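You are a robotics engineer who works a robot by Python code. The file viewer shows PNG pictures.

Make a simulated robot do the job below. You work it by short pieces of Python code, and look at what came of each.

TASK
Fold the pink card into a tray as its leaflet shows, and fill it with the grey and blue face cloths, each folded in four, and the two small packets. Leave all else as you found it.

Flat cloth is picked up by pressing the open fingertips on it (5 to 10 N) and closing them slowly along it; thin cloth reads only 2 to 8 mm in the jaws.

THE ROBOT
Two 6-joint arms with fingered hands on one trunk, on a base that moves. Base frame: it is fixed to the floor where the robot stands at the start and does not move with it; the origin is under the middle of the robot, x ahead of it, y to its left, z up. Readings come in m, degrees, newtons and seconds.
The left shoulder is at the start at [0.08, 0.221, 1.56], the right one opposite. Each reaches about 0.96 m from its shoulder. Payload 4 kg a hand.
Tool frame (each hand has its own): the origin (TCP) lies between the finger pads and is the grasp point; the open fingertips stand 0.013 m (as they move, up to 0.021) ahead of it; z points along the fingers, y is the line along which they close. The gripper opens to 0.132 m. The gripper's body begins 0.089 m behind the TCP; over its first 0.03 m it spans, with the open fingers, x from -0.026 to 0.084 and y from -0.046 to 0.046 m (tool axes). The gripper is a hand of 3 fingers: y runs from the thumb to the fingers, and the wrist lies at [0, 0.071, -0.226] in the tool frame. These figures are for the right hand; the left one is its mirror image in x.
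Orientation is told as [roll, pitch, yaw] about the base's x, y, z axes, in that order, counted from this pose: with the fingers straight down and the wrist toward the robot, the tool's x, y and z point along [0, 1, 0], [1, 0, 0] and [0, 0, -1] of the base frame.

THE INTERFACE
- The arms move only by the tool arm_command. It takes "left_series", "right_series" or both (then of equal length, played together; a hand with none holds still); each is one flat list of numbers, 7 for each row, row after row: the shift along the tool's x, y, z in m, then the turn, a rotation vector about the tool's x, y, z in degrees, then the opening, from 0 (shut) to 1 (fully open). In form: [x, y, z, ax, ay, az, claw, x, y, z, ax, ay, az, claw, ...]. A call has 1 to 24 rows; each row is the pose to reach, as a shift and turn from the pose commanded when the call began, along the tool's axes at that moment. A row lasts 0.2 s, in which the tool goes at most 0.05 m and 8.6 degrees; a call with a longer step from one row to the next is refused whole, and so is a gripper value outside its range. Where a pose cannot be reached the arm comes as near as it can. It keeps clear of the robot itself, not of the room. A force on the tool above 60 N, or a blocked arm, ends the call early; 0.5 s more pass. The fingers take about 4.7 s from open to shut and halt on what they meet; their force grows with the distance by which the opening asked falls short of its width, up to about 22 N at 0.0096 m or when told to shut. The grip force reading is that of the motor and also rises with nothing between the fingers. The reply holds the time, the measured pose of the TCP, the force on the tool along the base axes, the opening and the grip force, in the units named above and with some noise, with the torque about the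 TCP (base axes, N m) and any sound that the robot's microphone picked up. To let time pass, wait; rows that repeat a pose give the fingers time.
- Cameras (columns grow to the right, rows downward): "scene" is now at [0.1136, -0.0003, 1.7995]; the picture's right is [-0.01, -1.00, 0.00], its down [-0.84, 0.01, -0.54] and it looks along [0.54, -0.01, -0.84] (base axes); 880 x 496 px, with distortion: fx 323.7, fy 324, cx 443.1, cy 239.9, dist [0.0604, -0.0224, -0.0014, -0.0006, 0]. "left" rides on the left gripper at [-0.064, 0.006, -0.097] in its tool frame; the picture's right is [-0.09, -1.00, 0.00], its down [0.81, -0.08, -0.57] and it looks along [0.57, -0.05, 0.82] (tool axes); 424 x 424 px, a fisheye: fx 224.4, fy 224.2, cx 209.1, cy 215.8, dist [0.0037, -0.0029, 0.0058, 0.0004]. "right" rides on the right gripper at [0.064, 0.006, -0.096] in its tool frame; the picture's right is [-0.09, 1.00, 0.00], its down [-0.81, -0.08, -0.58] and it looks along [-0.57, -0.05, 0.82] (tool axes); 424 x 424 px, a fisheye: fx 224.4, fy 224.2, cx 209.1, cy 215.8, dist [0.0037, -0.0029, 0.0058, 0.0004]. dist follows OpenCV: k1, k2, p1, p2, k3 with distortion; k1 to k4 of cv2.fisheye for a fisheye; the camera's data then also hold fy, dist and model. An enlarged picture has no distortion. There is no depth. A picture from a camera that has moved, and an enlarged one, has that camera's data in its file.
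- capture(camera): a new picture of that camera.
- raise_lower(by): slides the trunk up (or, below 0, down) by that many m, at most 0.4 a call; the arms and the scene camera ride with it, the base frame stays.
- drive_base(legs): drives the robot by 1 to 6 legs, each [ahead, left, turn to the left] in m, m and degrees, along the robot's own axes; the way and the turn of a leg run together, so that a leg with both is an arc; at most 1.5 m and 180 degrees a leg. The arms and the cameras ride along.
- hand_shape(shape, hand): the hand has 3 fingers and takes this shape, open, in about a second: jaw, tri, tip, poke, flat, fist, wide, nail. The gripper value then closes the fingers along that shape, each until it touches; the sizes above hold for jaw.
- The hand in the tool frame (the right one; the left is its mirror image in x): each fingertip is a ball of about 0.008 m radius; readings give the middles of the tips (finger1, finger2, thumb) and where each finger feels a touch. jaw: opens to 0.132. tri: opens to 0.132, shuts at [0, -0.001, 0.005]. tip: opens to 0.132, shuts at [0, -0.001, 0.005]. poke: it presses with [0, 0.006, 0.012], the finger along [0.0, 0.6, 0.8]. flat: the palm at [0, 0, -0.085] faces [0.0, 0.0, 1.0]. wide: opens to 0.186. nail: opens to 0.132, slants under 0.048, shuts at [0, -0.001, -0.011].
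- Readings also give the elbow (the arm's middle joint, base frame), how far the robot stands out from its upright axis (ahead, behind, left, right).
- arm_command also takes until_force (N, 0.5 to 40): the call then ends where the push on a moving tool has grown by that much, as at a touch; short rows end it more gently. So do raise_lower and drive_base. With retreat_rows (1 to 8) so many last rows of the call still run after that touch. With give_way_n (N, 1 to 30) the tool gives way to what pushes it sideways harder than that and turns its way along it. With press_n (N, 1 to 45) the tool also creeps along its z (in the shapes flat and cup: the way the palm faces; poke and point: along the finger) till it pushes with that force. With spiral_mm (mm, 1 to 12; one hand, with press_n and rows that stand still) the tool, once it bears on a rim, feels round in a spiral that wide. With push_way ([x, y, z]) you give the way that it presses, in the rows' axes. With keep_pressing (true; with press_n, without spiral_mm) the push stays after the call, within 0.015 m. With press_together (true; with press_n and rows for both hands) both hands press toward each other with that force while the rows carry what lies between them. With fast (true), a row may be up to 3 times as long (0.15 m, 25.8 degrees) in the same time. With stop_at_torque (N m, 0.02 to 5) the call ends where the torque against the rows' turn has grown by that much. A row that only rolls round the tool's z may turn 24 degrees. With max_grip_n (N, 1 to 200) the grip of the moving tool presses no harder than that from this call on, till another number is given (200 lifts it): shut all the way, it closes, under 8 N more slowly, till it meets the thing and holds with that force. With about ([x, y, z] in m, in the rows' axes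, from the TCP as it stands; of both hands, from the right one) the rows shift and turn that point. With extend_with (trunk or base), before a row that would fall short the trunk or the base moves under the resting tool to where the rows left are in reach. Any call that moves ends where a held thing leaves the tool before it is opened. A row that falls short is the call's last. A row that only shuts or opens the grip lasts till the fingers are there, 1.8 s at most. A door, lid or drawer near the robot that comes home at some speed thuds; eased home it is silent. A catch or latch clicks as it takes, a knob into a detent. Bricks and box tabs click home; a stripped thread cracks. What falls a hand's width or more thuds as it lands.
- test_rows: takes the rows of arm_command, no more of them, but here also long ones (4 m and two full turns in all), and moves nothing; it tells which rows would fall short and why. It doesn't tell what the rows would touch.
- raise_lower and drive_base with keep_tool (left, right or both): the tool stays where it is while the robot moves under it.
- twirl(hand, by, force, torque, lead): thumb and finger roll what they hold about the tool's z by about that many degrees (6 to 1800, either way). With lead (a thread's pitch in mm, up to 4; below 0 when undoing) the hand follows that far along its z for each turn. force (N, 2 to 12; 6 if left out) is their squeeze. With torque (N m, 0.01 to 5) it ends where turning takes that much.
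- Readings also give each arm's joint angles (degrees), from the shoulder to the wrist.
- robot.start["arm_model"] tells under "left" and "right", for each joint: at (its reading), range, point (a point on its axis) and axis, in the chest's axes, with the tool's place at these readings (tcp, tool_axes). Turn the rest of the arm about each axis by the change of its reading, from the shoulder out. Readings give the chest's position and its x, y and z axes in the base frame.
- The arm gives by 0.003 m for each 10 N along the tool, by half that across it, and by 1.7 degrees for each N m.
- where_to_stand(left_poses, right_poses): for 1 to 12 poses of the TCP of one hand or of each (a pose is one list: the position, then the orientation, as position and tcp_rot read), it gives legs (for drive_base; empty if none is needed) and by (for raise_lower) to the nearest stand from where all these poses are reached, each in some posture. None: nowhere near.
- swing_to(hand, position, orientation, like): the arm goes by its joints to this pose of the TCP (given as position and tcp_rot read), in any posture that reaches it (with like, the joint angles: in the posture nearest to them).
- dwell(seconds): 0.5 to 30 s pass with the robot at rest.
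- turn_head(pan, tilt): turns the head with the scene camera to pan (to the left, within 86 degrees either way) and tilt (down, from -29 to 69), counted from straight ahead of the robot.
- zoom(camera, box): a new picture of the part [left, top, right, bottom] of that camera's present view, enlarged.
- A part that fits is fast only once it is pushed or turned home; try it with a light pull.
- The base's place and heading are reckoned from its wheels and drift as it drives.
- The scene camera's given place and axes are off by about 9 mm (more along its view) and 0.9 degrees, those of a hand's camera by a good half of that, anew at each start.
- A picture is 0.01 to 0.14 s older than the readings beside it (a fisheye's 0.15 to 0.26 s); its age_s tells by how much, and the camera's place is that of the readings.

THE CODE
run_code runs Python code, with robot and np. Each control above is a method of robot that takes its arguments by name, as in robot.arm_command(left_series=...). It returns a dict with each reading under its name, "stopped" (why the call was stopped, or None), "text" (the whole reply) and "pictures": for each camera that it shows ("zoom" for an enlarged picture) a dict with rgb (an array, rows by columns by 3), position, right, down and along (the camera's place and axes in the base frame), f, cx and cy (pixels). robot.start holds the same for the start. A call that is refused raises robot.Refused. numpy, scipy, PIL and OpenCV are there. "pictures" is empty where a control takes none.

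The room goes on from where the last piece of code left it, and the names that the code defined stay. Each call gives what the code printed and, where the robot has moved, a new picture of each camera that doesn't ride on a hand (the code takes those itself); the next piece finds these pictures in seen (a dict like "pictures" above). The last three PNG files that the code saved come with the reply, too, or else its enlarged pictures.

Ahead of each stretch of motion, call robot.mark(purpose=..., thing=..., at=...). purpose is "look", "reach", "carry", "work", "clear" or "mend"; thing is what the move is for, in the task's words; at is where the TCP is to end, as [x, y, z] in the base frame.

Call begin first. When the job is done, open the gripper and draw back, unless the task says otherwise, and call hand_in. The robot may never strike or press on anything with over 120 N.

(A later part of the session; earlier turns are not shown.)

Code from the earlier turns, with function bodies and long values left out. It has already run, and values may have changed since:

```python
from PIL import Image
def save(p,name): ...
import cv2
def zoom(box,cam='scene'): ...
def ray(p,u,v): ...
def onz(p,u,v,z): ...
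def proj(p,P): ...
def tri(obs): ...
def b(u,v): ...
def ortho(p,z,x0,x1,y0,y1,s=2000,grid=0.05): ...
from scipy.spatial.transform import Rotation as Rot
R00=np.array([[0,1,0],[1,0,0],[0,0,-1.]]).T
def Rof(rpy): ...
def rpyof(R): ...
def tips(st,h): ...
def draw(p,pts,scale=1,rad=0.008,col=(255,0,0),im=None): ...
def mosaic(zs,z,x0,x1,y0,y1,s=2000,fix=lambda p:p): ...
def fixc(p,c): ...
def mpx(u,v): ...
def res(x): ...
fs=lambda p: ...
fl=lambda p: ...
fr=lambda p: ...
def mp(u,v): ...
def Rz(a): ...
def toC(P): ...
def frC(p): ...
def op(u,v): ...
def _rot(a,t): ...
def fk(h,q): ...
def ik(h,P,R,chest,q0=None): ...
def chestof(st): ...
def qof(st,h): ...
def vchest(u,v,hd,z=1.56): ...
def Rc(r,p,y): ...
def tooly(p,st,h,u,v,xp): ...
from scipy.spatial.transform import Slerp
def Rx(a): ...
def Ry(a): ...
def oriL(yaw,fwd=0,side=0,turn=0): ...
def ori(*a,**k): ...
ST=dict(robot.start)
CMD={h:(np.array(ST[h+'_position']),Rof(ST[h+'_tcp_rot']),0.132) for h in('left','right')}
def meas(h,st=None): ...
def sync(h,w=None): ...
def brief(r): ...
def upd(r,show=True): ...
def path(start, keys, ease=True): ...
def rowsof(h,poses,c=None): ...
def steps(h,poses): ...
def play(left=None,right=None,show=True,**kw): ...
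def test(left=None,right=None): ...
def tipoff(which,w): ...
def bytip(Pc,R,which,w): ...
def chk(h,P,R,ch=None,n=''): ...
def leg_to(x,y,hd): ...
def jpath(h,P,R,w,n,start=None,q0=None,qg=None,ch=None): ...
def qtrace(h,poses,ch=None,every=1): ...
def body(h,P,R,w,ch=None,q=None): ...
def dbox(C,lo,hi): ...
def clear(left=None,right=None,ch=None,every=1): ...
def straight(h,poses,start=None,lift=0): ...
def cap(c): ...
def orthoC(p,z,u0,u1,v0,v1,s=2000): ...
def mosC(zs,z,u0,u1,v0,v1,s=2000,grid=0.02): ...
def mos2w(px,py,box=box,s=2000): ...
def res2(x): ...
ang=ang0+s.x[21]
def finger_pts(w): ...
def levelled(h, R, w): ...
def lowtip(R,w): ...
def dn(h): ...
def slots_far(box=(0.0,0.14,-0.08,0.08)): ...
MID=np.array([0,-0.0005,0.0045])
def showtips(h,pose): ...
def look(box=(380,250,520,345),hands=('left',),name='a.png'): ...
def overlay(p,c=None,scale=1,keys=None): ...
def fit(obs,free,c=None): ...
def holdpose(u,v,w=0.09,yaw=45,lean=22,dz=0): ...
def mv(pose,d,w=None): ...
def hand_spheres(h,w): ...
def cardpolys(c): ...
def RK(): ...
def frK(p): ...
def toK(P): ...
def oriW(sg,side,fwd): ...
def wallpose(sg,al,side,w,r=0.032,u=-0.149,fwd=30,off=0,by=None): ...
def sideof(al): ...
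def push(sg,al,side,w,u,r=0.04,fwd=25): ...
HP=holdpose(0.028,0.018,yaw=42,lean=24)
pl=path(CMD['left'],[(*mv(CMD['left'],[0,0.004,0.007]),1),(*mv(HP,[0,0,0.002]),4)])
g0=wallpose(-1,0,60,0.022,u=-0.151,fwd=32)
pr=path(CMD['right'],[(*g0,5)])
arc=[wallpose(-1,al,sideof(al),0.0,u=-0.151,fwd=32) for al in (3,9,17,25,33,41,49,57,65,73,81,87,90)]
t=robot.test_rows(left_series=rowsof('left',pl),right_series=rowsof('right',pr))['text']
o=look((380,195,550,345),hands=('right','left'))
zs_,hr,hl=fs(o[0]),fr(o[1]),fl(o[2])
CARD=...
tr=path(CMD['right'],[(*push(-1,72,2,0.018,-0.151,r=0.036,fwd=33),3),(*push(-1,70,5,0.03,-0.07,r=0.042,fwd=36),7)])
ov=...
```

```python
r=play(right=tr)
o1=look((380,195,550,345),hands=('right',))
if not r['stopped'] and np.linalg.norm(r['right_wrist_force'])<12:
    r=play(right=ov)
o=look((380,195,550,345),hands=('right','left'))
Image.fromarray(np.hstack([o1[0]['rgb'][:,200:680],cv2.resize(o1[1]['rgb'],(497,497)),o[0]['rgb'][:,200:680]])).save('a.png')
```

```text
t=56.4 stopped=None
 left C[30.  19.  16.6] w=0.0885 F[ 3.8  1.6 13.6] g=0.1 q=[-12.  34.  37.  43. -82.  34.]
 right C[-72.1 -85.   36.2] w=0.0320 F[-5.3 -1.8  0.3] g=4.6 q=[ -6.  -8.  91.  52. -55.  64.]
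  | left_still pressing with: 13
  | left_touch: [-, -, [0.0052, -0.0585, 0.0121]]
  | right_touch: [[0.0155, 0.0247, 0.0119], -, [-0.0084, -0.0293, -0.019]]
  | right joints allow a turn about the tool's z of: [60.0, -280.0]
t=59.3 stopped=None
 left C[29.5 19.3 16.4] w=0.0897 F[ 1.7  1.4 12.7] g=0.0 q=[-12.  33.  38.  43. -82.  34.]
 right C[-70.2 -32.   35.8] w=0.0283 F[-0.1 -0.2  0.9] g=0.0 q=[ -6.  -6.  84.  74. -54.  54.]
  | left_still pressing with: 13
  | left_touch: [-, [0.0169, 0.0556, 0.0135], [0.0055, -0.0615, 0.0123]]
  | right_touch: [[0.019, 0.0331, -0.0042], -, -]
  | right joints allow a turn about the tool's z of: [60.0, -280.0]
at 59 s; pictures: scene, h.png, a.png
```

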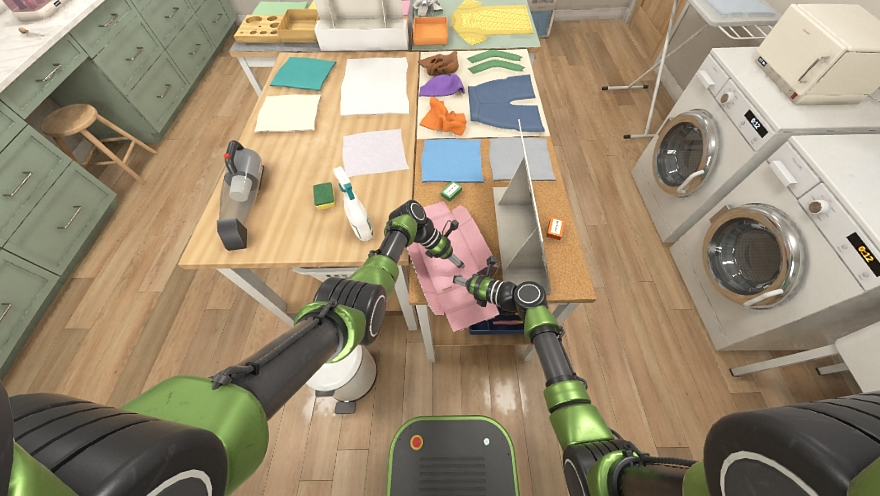

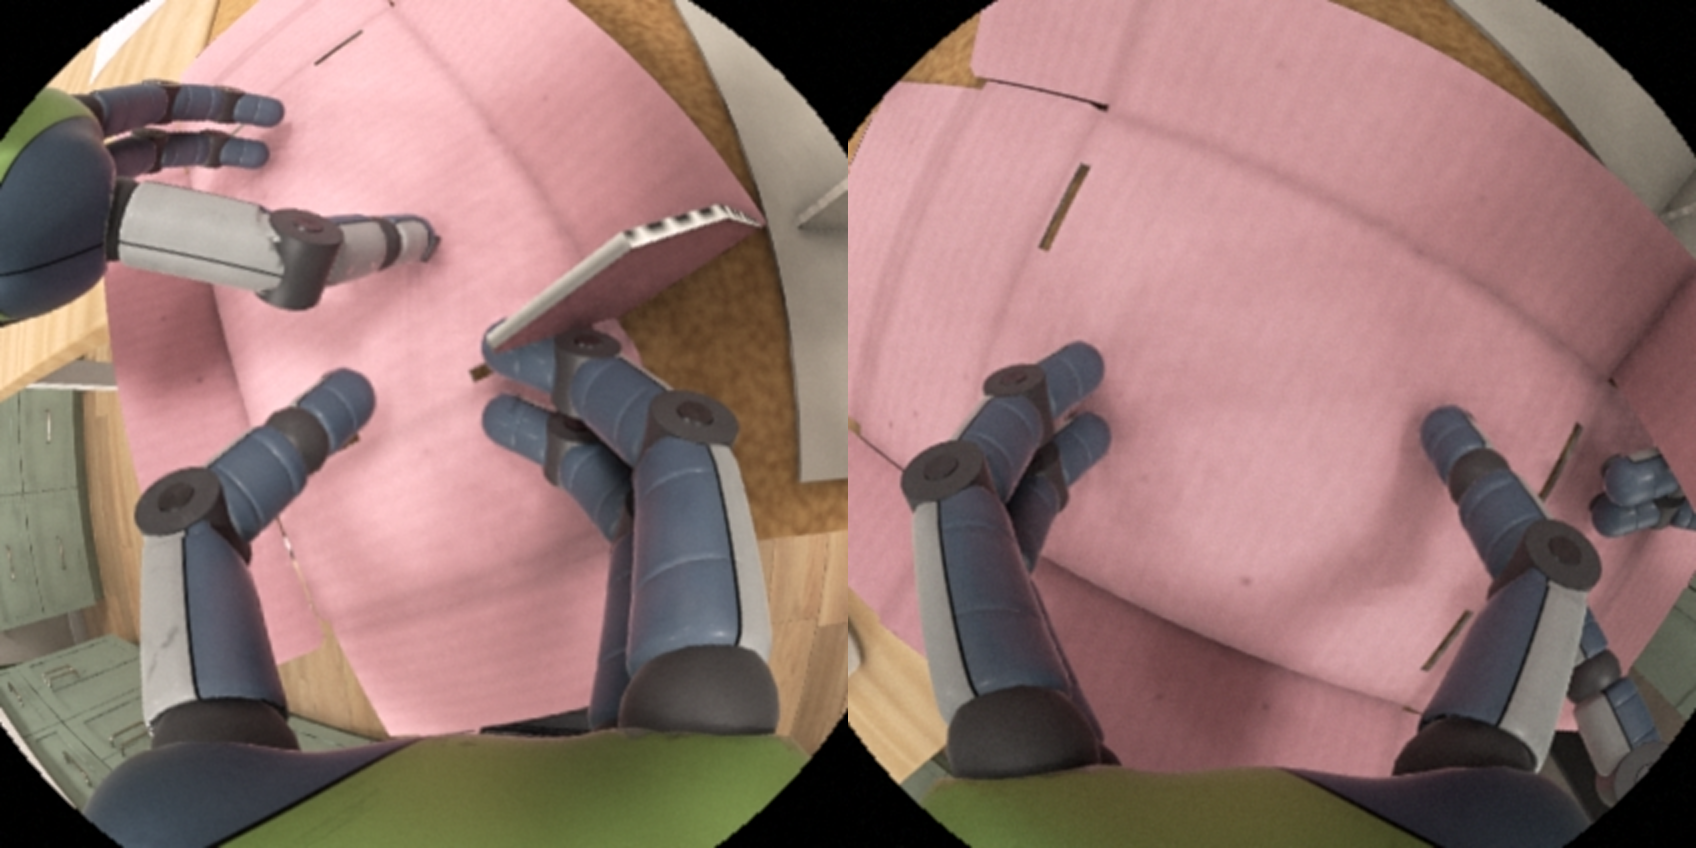

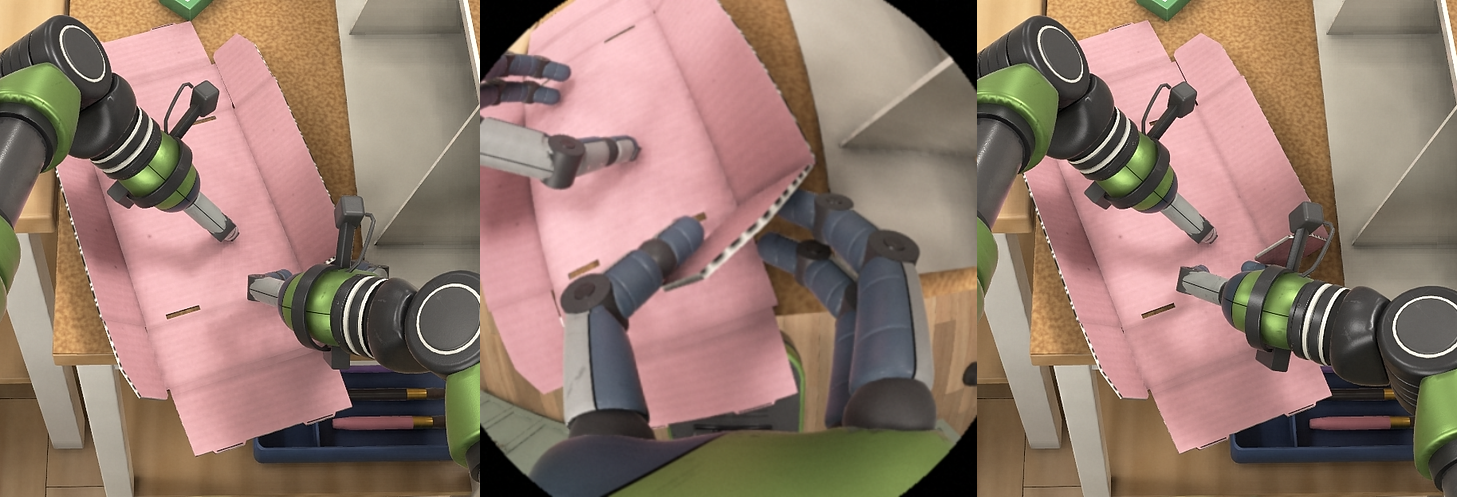

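```python
zs_,hr,hl=fs(o[0]),fr(o[1]),fl(o[2])
CARD=fit([(zs_,'slots',3,1158-977+200,310),(hl,'slots',1,(1064-848)/2,207/2),(hl,'slots',3,(1447-848)/2,640/2),(hr,'slots',1,338/2,48/2),(zs_,'iN',1,1177-977+200,452),(zs_,'iN',2,1331-977+200,397),(hr,'wR',2,764/2,222/2),(hr,'eNR',3,626/2,234/2),(hr,'eNR',4,490/2,345/2),(zs_,'eNL',3,1121-977+200,398),(zs_,'eFR',3,1205-977+200,34)],['u','v','yaw','wL','wR','eNR'],dict(CARD,wR=30,yaw=20,eNR=70))
z=fs(zoom([380,185,550,345]))
Image.fromarray(np.hstack([cv2.resize(overlay(z,scale=2)[:,300:1400],(938,848)),overlay(hr,scale=2)])).save('a.png')
print((toK(tips(ST,'right'))*1000).round(),(toK(tips(ST,'left'))*1000).round())
```

```text
{'u': np.float64(21.9), 'v': np.float64(22.7), 'yaw': np.float64(19.8), 'wL': np.float64(50.2), 'wR': np.float64(31.3), 'eNR': np.float64(85.1)} [-0.2  1.9  0.2 -1.1 -2.2 -0.1  2.3 -0.3 -0.1  1.2 -0.5 -1.1  0.9  0.2 -0.5  1.2  1.2 -1.4 -0.  -0.  -2.4  0.3]
[[-100.  -45.   30.]
 [-116.  -34.   17.]
 [ -95.    1.   42.]] [[ 59.   3.  19.]
 [ 52.  22.  10.]
 [-45. -27.  10.]]
at 59 s; pictures: a.png
```

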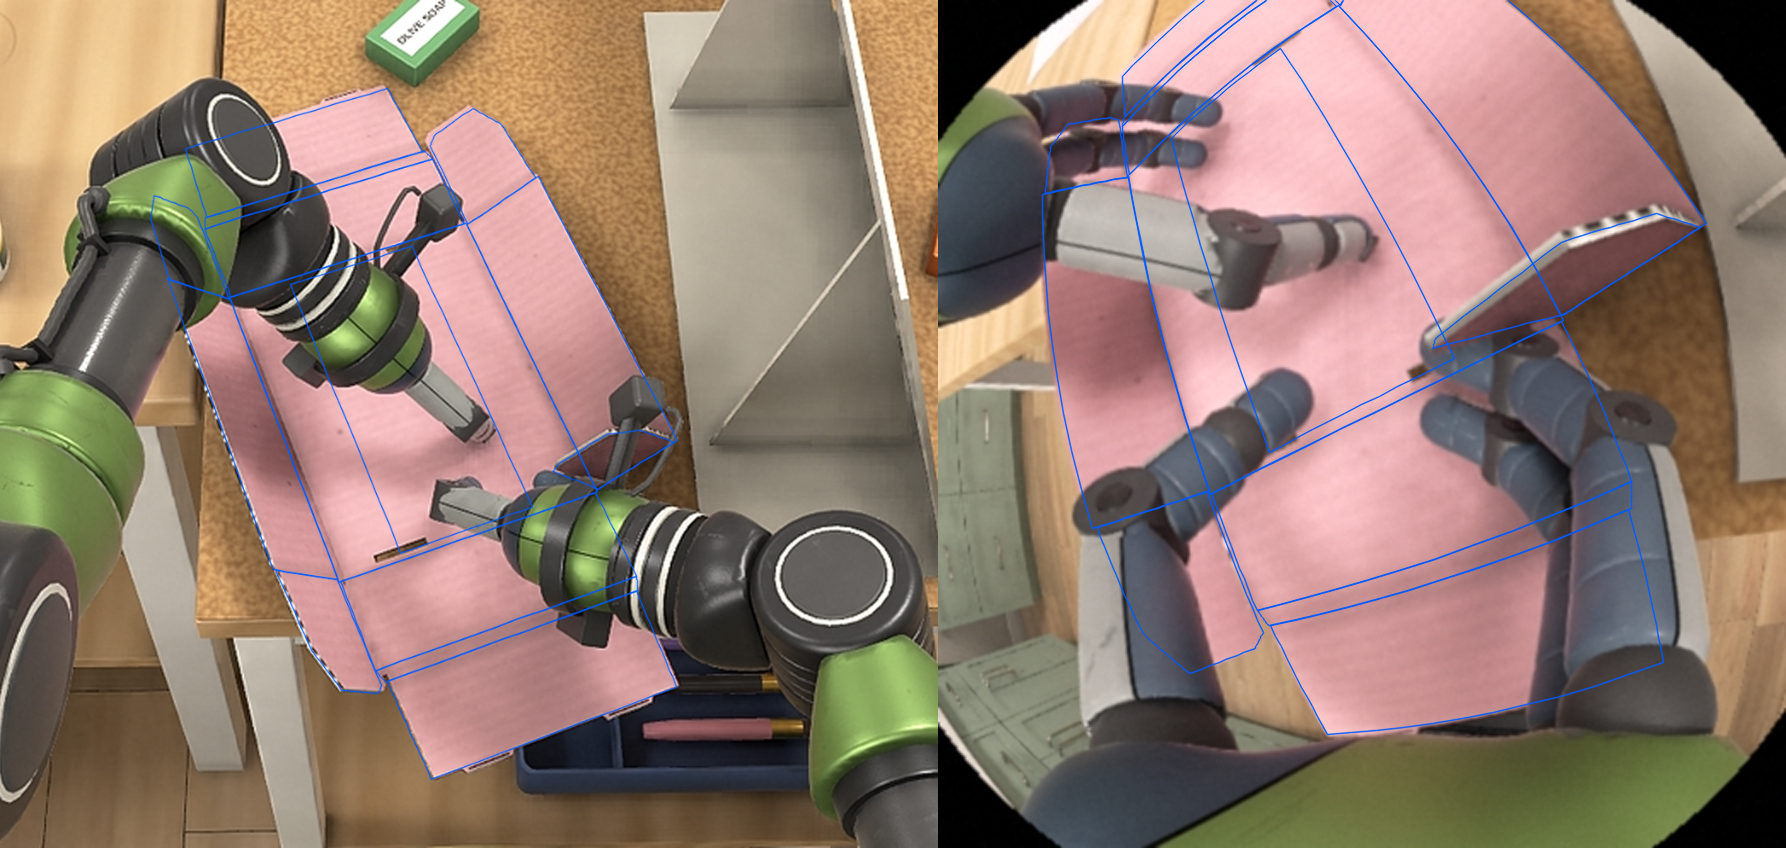

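```python
def twotip(Pth,Pf,fwd):
    # pose with thumb ball at Pth and middle of the two finger balls at Pf (card frame)
    Pth=np.array(Pth,float);Pf=np.array(Pf,float);d=Pf-Pth;L=np.linalg.norm(d);w=max(L-0.017,0)
    y=d/L;z0=np.array([0,0,-1.]);z0=z0-y*(z0@y);z0/=np.linalg.norm(z0);x0=np.cross(y,z0)
    hf=x0 if x0[0]>0 else -x0
    z=z0*np.cos(np.radians(fwd))+hf*np.sin(np.radians(fwd))
    R=RK()@np.stack([np.cross(y,z),y,z],1)
    return frK((Pth+Pf)/2)-R@MID,R,w
def onwall(sg,al,r,u,off=0.0105):
    a=np.radians(al);return np.array([u,sg*(0.079+r*np.cos(a)+off*np.sin(a)),r*np.sin(a)-off*np.cos(a)])
UF=0.015;TH=np.array([UF,0.002,0.011])
fpts=[np.array([UF,0.129,0.040])]+[np.array([UF,v,z]) for v,z in((0.122,0.040),(0.113,0.043),(0.102,0.046))]+[onwall(1,a,np.interp(a,[90,180],[0.046,0.041]),UF) for a in np.arange(90,181,5)]
fpts=np.array(fpts);fp=[twotip(TH,f,12) for f in fpts]
cost=np.r_[0,np.cumsum([max(abs(a[2]-b_[2])/0.0047,np.degrees(Rot.from_matrix(a[1].T@b_[1]).magnitude())/6,np.linalg.norm(x-y)/0.007) for a,b_,x,y in zip(fp,fp[1:],fpts,fpts[1:])])]
n=int(np.ceil(cost[-1]));print(n)
fold=[twotip(TH,[np.interp(c,cost,fpts[:,i]) for i in range(3)],12) for c in np.linspace(0,cost[-1],n+1)]
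def showK(h,pose):
    P,R,w=pose;print([(toK(P+R@tipoff(k,w))*1000).round() for k in('thumb','f+','f-')],round(w,4))
Rm=Slerp([0,1],Rot.from_matrix([CMD['left'][1],fold[0][1]]))
pl=path(CMD['left'],[(*mv(CMD['left'],[0,0.003,0.022]),2),(frK([0.01,0.03,0.062]),Rm(0.5).as_matrix(),0.10,7),(*mv(fold[0],[0,0,0.028]),6),(*mv(fold[0],[0,0,0.003]),3)])
for p in pl[1::2]: showK('left',p)
for p in fold[::3]+fold[-1:]: showK('left',p)
rdown=mv(CMD['right'],[-0.003,0,-0.007])
clear(pl,[rdown],every=3);clear(fold,[rdown],every=4)
showK('right',rdown);print(toC(tips(ST,'right')))
```

```text
22
[array([-44., -27.,  30.]), array([51., 23., 29.]), array([59.,  3., 38.])] 0.09
[array([-41., -28.,  41.]), array([48., 37., 42.]), array([59., 18., 50.])] 0.0925
[array([-34., -26.,  49.]), array([44., 56., 52.]), array([58., 38., 59.])] 0.0955
[array([-26., -21.,  52.]), array([38., 75., 58.]), array([55., 60., 65.])] 0.0985
[array([-16., -16.,  51.]), array([30., 94., 61.]), array([50., 83., 67.])] 0.1023
[array([-3., -6., 47.]), array([ 20., 115.,  63.]), array([ 42., 108.,  69.])] 0.107
[array([10.,  1., 42.]), array([  8., 129.,  65.]), array([ 31., 126.,  70.])] 0.1116
[array([15.,  2., 32.]), array([  3., 130.,  57.]), array([ 27., 129.,  62.])] 0.1133
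[array([15.,  2., 14.]), array([  3., 130.,  40.]), array([ 27., 129.,  45.])] 0.1133
[array([15.,  2., 11.]), array([  3., 130.,  37.]), array([ 27., 129.,  42.])] 0.1133
[array([15.,  2., 11.]), array([  3., 115.,  40.]), array([ 27., 113.,  45.])] 0.0994
[array([15.,  2., 11.]), array([ 3., 99., 43.]), array([27., 98., 48.])] 0.0855
[array([15.,  2., 11.]), array([ 3., 84., 44.]), array([27., 82., 48.])] 0.0716
[array([15.,  2., 11.]), array([ 3., 70., 42.]), array([27., 68., 46.])] 0.0577
[array([15.,  2., 11.]), array([ 3., 58., 36.]), array([27., 55., 40.])] 0.0438
[array([15.,  2., 11.]), array([ 3., 47., 25.]), array([27., 45., 30.])] 0.03
[array([15.,  2., 11.]), array([ 3., 39., 11.]), array([27., 39., 16.])] 0.02
[array([15.,  2., 11.]), array([ 3., 38.,  8.]), array([27., 38., 13.])] 0.019
i | L leaf table spray ikerr q5 | R leaf table spray ikerr q5 | hands
[[  0 128  12  78   0 -83  54   9 283   0 -54  29]
 [  3 135  35  85   0 -84  54   9 283   0 -54  41]
 [  6 146  45  99   0 -80  54   9 283   0 -54  53]
 [  9 159  45 114   0 -74  54   9 283   0 -54  65]
 [ 12 179  39 108   0 -68  54   9 283   0 -54  80]
 [ 15 183  26 110   0 -64  54   9 283   0 -54  75]
 [ 17 179   9 110   0 -61  54   9 283   0 -54  64]]
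i | L leaf table spray ikerr q5 | R leaf table spray ikerr q5 | hands
[[  0 178   6 110   0 -61  54   9 283   0 -54  62]
 [  4 172   6 123   0 -61  54   9 283   0 -54  60]
 [  8 161   6 138   0 -61  54   9 283   0 -54  60]
 [ 12 135   6 153   0 -59  54   9 283   0 -54  56]
 [ 16 131   6 165   0 -57  54   9 283   0 -54  54]
 [ 20 152   6 158   0 -54  54   9 283   0 -54  57]
 [ 22 161   3 128   0 -50  54   9 283   0 -54  54]]
[array([-96.,   2.,  39.]), array([-101.,  -45.,   27.]), array([-118.,  -34.,   14.])] 0.03
[[-0.05669984 -0.05394761  0.0296097 ]
 [-0.07598118 -0.04834662  0.01699864]
 [-0.06781438 -0.00805686  0.04199541]]
at 59 s; pictures: none, as the robot has not moved
```

```python
robot.mark(purpose='mend',thing='pink card, left long wall',at=[float(x) for x in fold[0][0]])
r=play(right=path(CMD['right'],[(*rdown,2)])+[rdown]*2,press_n=7,push_way=dn('right'),keep_pressing=True,max_grip_n=200);sync('right')
r=play(pl,max_grip_n=200)
r=play(left=[CMD['left']]*4,press_n=14,push_way=dn('left'),keep_pressing=True);sync('left')
print((toK(tips(ST,'left'))*1000).round(1))
o=look((380,185,550,345),hands=('left',))
Image.fromarray(np.hstack([overlay(fs(o[0]))[:,200:700],cv2.resize(overlay(fl(o[1]),scale=2),(497,497))])).save('a.png')
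```

```text
t=60.8 stopped=None
 left C[28.8 18.9 16.9] w=0.0917 F[ 0.7  1.9 13.7] g=0.0 q=[-12.  33.  38.  43. -82.  34.]
 right C[-71.8 -32.5  25.8] w=0.0300 F[ 1.6 -1.3  7.4] g=0.0 q=[ -6.  -6.  82.  75. -53.  52.]
  | left_mean force: [1.36, 1.24, 13.05]
  | left_still pressing with: 13
  | left_touch: [-, [0.0161, 0.056, 0.0152], [0.0055, -0.0602, 0.0127]]
  | right_mean force: [0.86, -2.38, 6.9]
  | right_still pressing with: 7
  | right_touch: [[0.0182, 0.0366, -0.0091], [-0.0166, 0.0193, 0.0127], -]
  | right joints allow a turn about the tool's z of: [60.0, -270.0]
t=64.9 stopped=None
 left C[11.5 89.4 29. ] w=0.1133 F[0.  0.8 2.6] g=0.1 q=[-18.  20.  64.  17. -61. 116.]
 right C[-72.2 -30.8  27.5] w=0.0295 F[-0.5  2.9  7.8] g=0.2 q=[ -6.  -6.  82.  75. -53.  52.]
  | left_touch: [-, -, [0.0048, -0.0734, 0.0119]]
  | right_still pressing with: 7
  | right_touch: [[0.0201, 0.0379, -0.0099], [-0.0154, 0.0223, 0.0146], -]
  | left joints allow a turn about the tool's z of: [80.0, -40.0]
t=66.4 stopped=None
 left C[11.9 89.2 26.9] w=0.1123 F[-2.4  3.2 13.3] g=0.0 q=[-17.  20.  64.  19. -60. 115.]
 right C[-72.4 -30.5  28.2] w=0.0293 F[-0.   3.1  7.8] g=0.0 q=[ -6.  -6.  82.  75. -53.  52.]
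  | left_mean force: [-1.18, 2.58, 11.14]
  | left_still pressing with: 14
  | left_touch: [-, -, [0.0051, -0.0715, 0.0118]]
  | right_mean force: [0.93, 2.82, 7.57]
  | right_still pressing with: 7
  | right_touch: [[0.0199, 0.0371, -0.0096], [-0.0158, 0.023, 0.0157], -]
  | left joints allow a turn about the tool's z of: [70.0, -40.0]
[[ 26.3 128.7  37. ]
 [  2.5 130.5  32.5]
 [ 13.3   3.    9.7]]
at 66 s; pictures: scene, h.png, a.png
```

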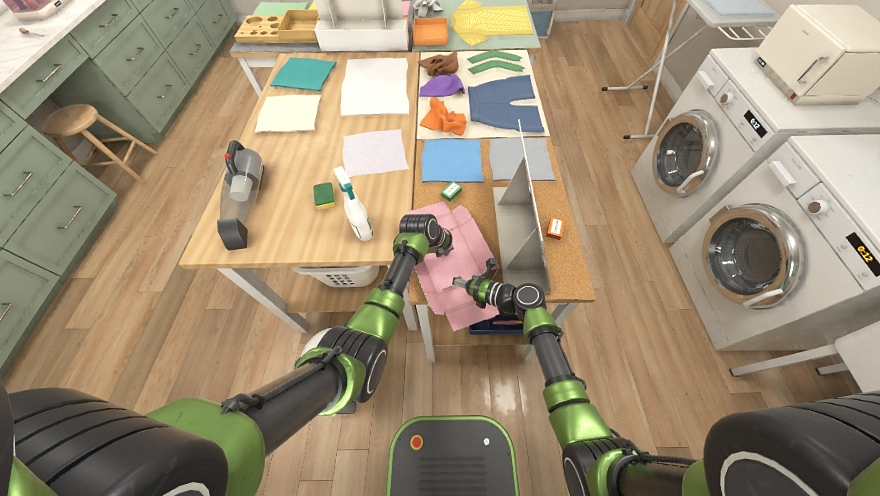

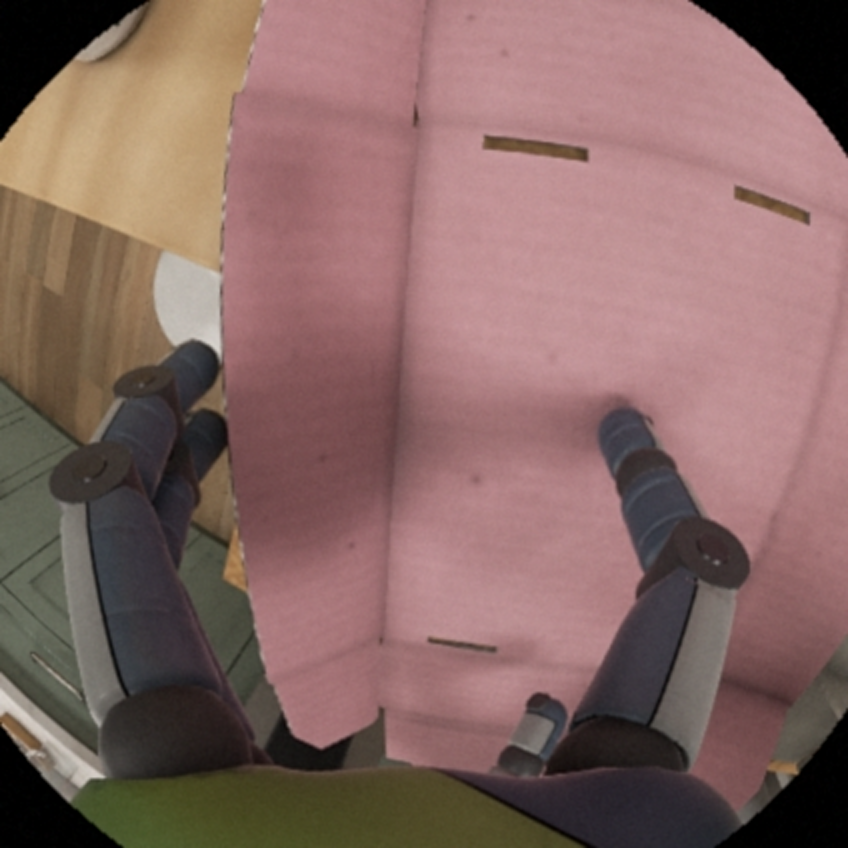

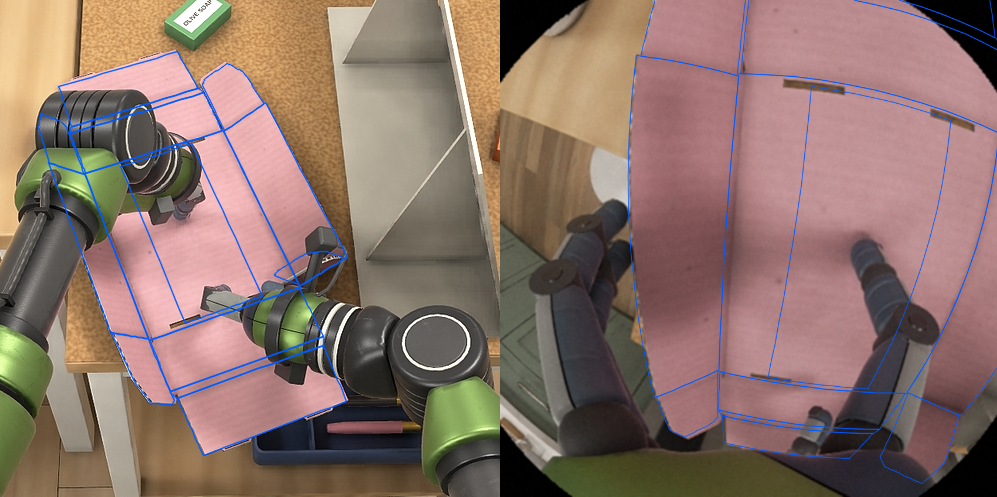

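```python
robot.mark(purpose='work',thing='pink card, left long wall',at=[float(x) for x in fold[-1][0]])
fold2=[mv(p,[0,0,-0.001]) for p in fold]
r=play(fold2[1:14],press_n=14,push_way=dn('left'),keep_pressing=True);sync('left')
print((toK(tips(ST,'left'))*1000).round(1))
o=look((380,185,550,345),hands=('left',))
Image.fromarray(np.hstack([overlay(fs(o[0]),dict(CARD,wL=100))[:,200:700],cv2.resize(overlay(fl(o[1]),dict(CARD,wL=100),scale=2),(497,497))])).save('a.png')
```

```text
t=69.6 stopped=None
 left C[24.3 58.9 21.3] w=0.0445 F[-1.3  6.6  6.6] g=2.2 q=[-25.  38.  34.   2. -57. 127.]
 right C[-72.3 -32.1  28.2] w=0.0290 F[ 0.7 -0.7  6.6] g=0.0 q=[ -6.  -6.  82.  75. -53.  52.]
  | left_still pressing with: 14
  | left_touch: [[-0.0121, 0.0291, 0.0039], [0.0102, 0.0293, 0.0044], [0.0053, -0.0206, 0.012]]
  | right_still pressing with: 7
  | right_touch: [[0.0194, 0.0393, -0.0103], [-0.0153, 0.0233, 0.0145], -]
  | left joints allow a turn about the tool's z of: [10.0, -30.0]
[[27.4 66.1 36.4]
 [ 3.7 68.6 32.3]
 [15.  16.3 10.5]]
at 70 s; pictures: scene, h.png, a.png
```

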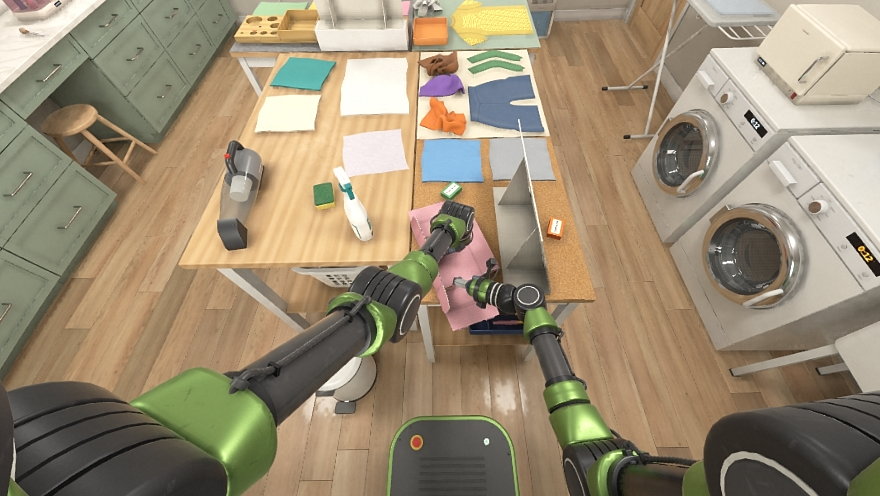

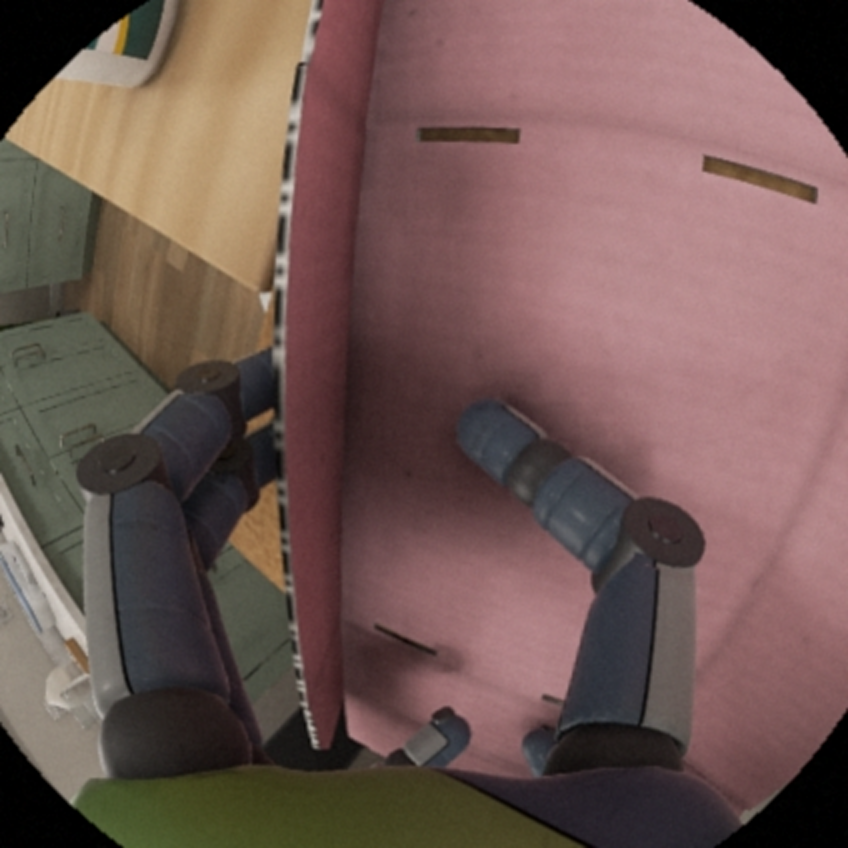

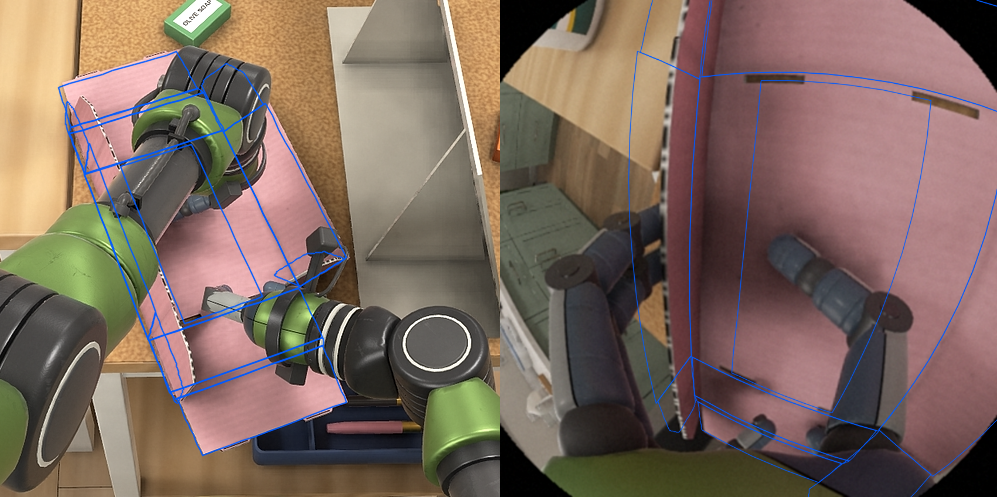

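```python
als=[124,130,136,142,148,154,160,165,169,172]
f3=[twotip([UF,np.interp(a,[118,140],[0.0,-0.010]),0.010],onwall(1,a,np.interp(a,[90,180],[0.046,0.042]),UF)+[0,-0.003,-0.001],12) for a in als]
CMD['left']=fold2[13]
for p in [fold2[13]]+f3: showK('left',p)
print(steps('left',f3))
r=play(f3,press_n=14,push_way=[float(x) for x in meas('left')[1].T@np.array([0,0,-1.])],keep_pressing=True);sync('left')
print((toK(tips(ST,'left'))*1000).round(1))
o=look((380,185,550,345),hands=('left','right'))
Image.fromarray(np.hstack([overlay(fs(o[0]),dict(CARD,wL=170))[:,200:700],cv2.resize(overlay(fl(o[1]),dict(CARD,wL=170),scale=2),(497,497))])).save('a.png')
```

```text
[array([15.,  2., 10.]), array([ 3., 66., 39.]), array([27., 63., 44.])] 0.0531
[array([15., -3., 10.]), array([ 3., 61., 39.]), array([27., 59., 44.])] 0.0532
[array([15., -6., 10.]), array([ 3., 57., 37.]), array([27., 55., 41.])] 0.0509
[array([15., -8., 10.]), array([ 3., 53., 34.]), array([27., 51., 39.])] 0.0487
[array([ 15., -10.,  10.]), array([ 3., 49., 31.]), array([27., 47., 36.])] 0.0459
[array([ 15., -10.,  10.]), array([ 3., 46., 28.]), array([27., 44., 33.])] 0.0416
[array([ 15., -10.,  10.]), array([ 3., 43., 25.]), array([27., 41., 29.])] 0.0376
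[array([ 15., -10.,  10.]), array([ 3., 40., 21.]), array([27., 39., 25.])] 0.0341
[array([ 15., -10.,  10.]), array([ 3., 38., 17.]), array([27., 37., 22.])] 0.0316
[array([ 15., -10.,  10.]), array([ 3., 37., 14.]), array([27., 36., 19.])] 0.0299
[array([ 15., -10.,  10.]), array([ 3., 36., 12.]), array([27., 35., 17.])] 0.0288
(np.float64(0.004624465826686511), np.float64(3.2547525141101468))
t=73.1 stopped=stopped in row 10 (left hand): the held thing left the tool; the commanded pose is now the measured one
 left C[31.7 42.9 18. ] w=0.0457 F[-2.3  4.3  5.8] g=5.1 q=[-20.  27.  52.  21. -53. 116.]
 right C[-71.9 -32.7  27.4] w=0.0300 F[-0.4 -2.8  7.2] g=0.0 q=[ -6.  -6.  82.  75. -53.  52.]
  | left_touch: [[-0.0106, 0.0343, 0.0091], [0.012, 0.0379, 0.0083], -]
  | right_still pressing with: 7
  | right_touch: [[0.0196, 0.0387, -0.0109], [-0.0163, 0.0221, 0.0137], -]
  | left joints allow a turn about the tool's z of: [50.0, -30.0]
  | stopped in row 10 (left hand): the held thing left the tool; the commanded pose is now the measured one
[[28.3 54.4 23.1]
 [ 5.2 57.8 18.1]
 [17.  -2.5 12.4]]
at 74 s; pictures: scene, h.png, a.png
```

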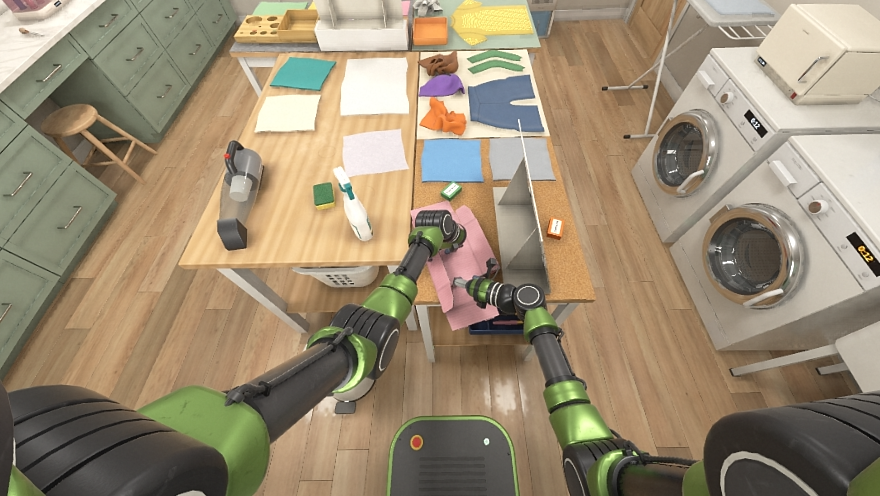

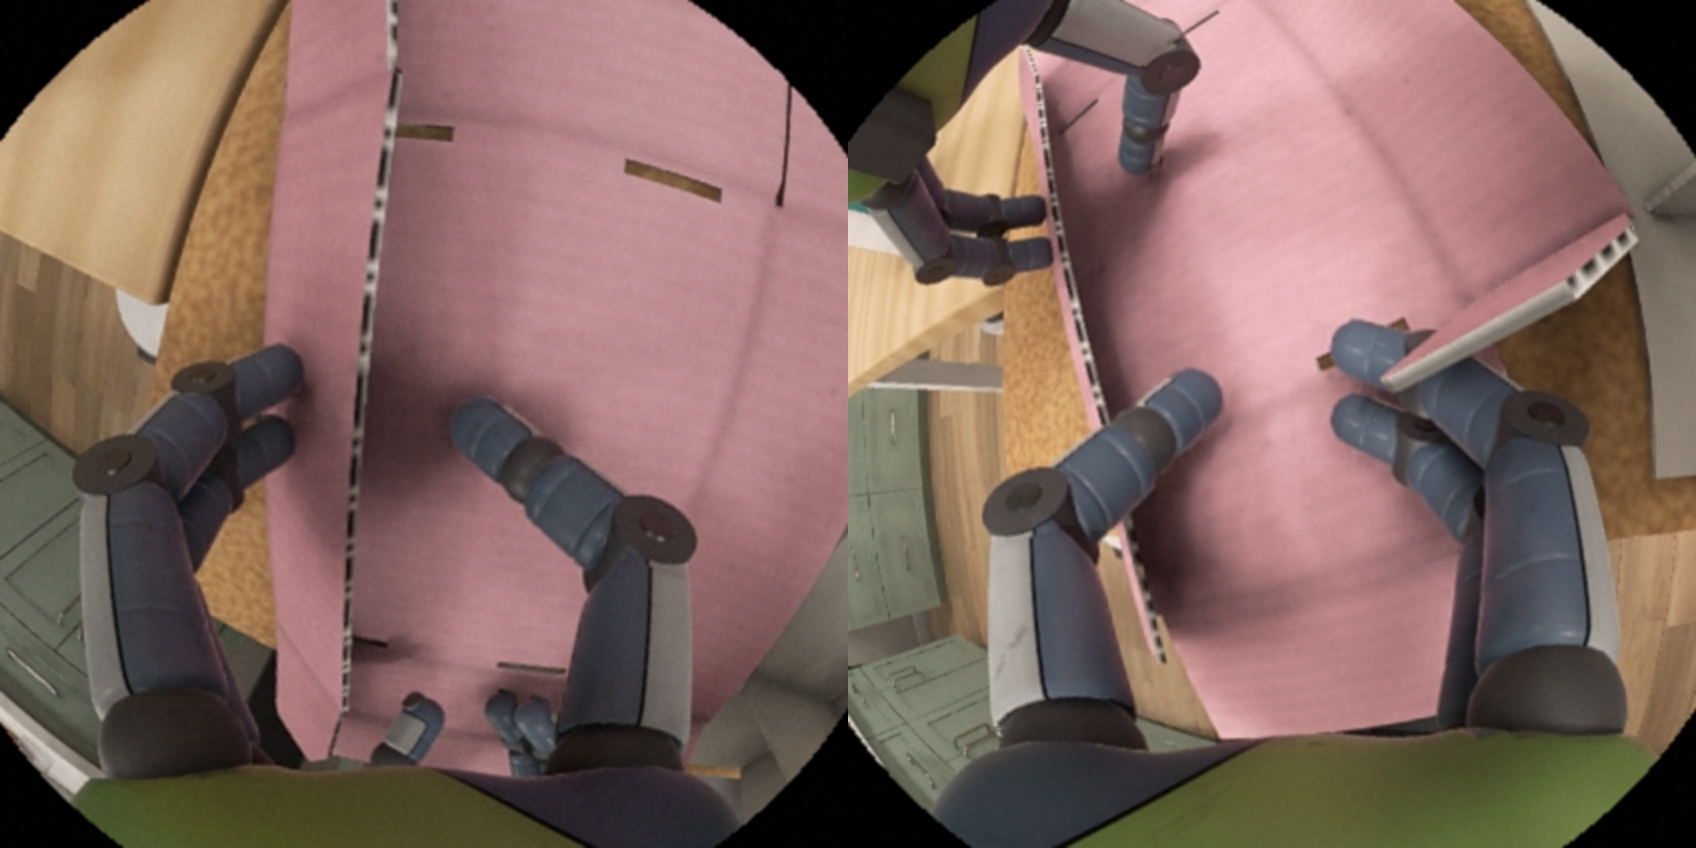

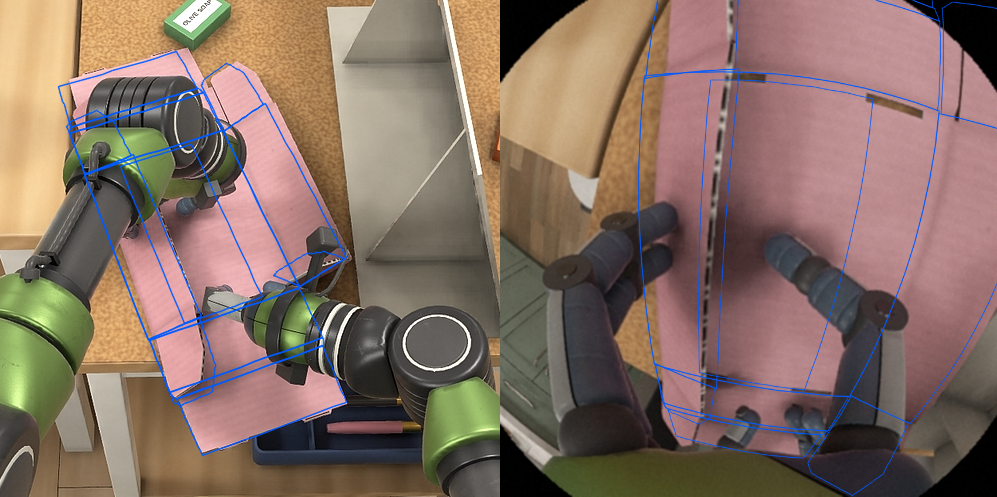

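```python
zs_,hl,hr=fs(o[0]),fl(o[1]),fr(o[2])
CARD=fit([(hl,'slots',1,673/2,180/2),(hl,'slots',2,532/2,667/2),(hr,'slots',1,(1196-848)/2,27/2),(hr,'slots',0,(1079-848)/2,116/2),(zs_,'iN',1,401,455),(zs_,'iN',2,545,399),(zs_,'iF',2,388,48),(hl,'wL',1,396/2,72/2),(hr,'eNL',3,(1163-848)/2,660/2),(hr,'wR',2,(1633-848)/2,218/2),(hr,'eNR',4,(1390-848)/2,383/2)],['u','v','yaw','wL','wR','eNR'],dict(CARD,wL=140))
Image.fromarray(np.hstack([overlay(zs_)[:,200:700],cv2.resize(overlay(hl,scale=2),(497,497)),cv2.resize(overlay(hr,scale=2),(497,497))])).save('a.png')
print((toK(tips(ST,'left'))*1000).round(1),ST['left_fingertips'])
```

```text
{'u': np.float64(25.5), 'v': np.float64(16.2), 'yaw': np.float64(17.7), 'wL': np.float64(137.2), 'wR': np.float64(30.6), 'eNR': np.float64(73.9)} [-1.  -0.6 -2.8 -0.9  1.  -0.4  2.  -0.6 -1.7 -3.1  0.3  4.1  2.   0.6 -5.5 -0.6  6.7 -3.1  0.8 -1.9  0.3 -0.2]
[[24.8 62.7 23.1]
 [ 1.5 65.2 18.1]
 [15.7  5.4 12.4]] [[-0.0118, 0.039, 0.0043], [0.012, 0.0416, 0.0048], [-0.0004, -0.0188, 0.0025]]
at 74 s; pictures: a.png
```

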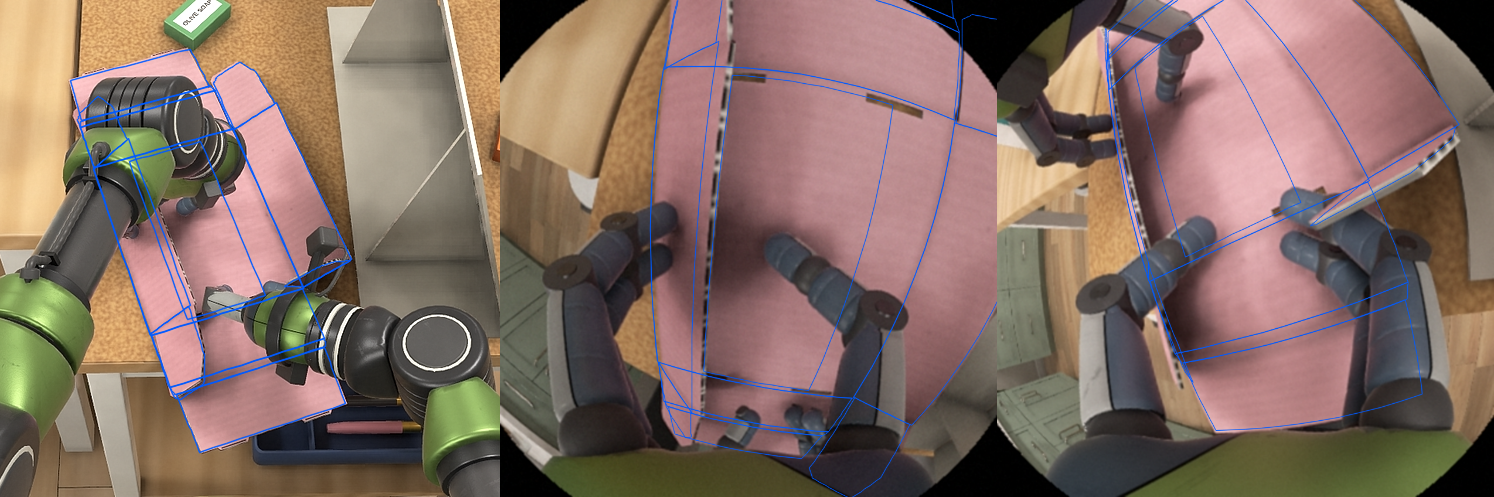

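```python
def fpose(sg,P,side,w,fwd=10):
    R=oriW(sg,side,fwd);return frK(P)-R@tipoff('fingers',w),R,w
sync('left',0.035)
keys=[(*fpose(1,[UF,0.062,0.032],0,0.035),2),(*fpose(1,[UF,0.057,0.045],14,0.03),3)]
pl=path(CMD['left'],keys,ease=False)+[fpose(1,onwall(1,a,0.046,UF)+[0,-0.002,0],s_,0.03) for a,s_ in((134,19),(141,22),(148,22),(155,20),(162,17),(168,14),(173,11),(176,10))]
for p in pl: showK('left',p)
clear(pl,None,every=4)
r=play(pl)
print((toK(tips(ST,'left'))*1000).round(1),ST['left_fingertips'])
o=look((380,185,550,345),hands=('left','right'))
Image.fromarray(np.hstack([overlay(fs(o[0]),dict(CARD,wL=170))[:,200:700],cv2.resize(overlay(fl(o[1]),dict(CARD,wL=170),scale=2),(497,497))])).save('a.png')
```

```text
[array([15.,  6., 22.]), array([ 3., 58., 23.]), array([26., 58., 28.])] 0.035
[array([15., 10., 33.]), array([ 3., 62., 30.]), array([27., 62., 34.])] 0.035
[array([15., 11., 42.]), array([ 3., 60., 35.]), array([27., 61., 39.])] 0.0333
[array([15., 11., 51.]), array([ 3., 59., 40.]), array([27., 59., 44.])] 0.0317
[array([15., 12., 57.]), array([ 3., 56., 43.]), array([27., 58., 47.])] 0.03
[array([15.,  8., 57.]), array([ 3., 52., 38.]), array([27., 53., 42.])] 0.03
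[array([15.,  5., 56.]), array([ 3., 47., 35.]), array([27., 49., 39.])] 0.03
[array([15.,  0., 52.]), array([ 3., 43., 31.]), array([27., 44., 35.])] 0.03
[array([15., -4., 46.]), array([ 3., 39., 27.]), array([27., 40., 31.])] 0.03
[array([15., -8., 39.]), array([ 3., 36., 22.]), array([27., 37., 26.])] 0.03
[array([ 15., -11.,  32.]), array([ 3., 34., 18.]), array([27., 35., 22.])] 0.03
[array([ 15., -13.,  26.]), array([ 3., 32., 14.]), array([27., 33., 18.])] 0.03
[array([ 15., -14.,  23.]), array([ 3., 31., 12.]), array([27., 32., 16.])] 0.03
i | L leaf table spray ikerr q5 | R leaf table spray ikerr q5 | hands
[[  0 163  16 133   0 -55  56   2 284   0 -53  70]
 [  4 188  38  89   0 -58  56   2 284   0 -53  96]
 [  8 175  22  88   0 -54  56   2 284   0 -53  82]
 [ 12 157   7 107   0 -51  56   2 284   0 -53  68]]
t=79.3 stopped=None
 left C[37.  34.9 34.4] w=0.0350 F[-7.4 13.4 29.1] g=10.8 q=[-13.  22.  58.  47. -53.  98.]
 right C[-73.2 -31.3  27.9] w=0.0295 F[ 1.3 -2.6  5.6] g=0.0 q=[ -6.  -6.  82.  75. -53.  52.]
  | left_touch: [[-0.0074, 0.024, 0.0136], [0.0163, 0.0297, 0.0107], -]
  | right_still pressing with: 7
  | right_touch: [[0.0199, 0.0408, -0.0177], [-0.0157, 0.0231, 0.0138], -]
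  | left joints allow a turn about the tool's z of: [70.0, -50.0]
[[28.8 38.5 28.4]
 [ 4.9 44.9 25.4]
 [17.1  1.2 35.5]] [[-0.0117, 0.0249, 0.004], [0.0122, 0.0317, 0.0018], [-0.0003, -0.0131, 0.0011]]
at 80 s; pictures: scene, h.png, a.png
```

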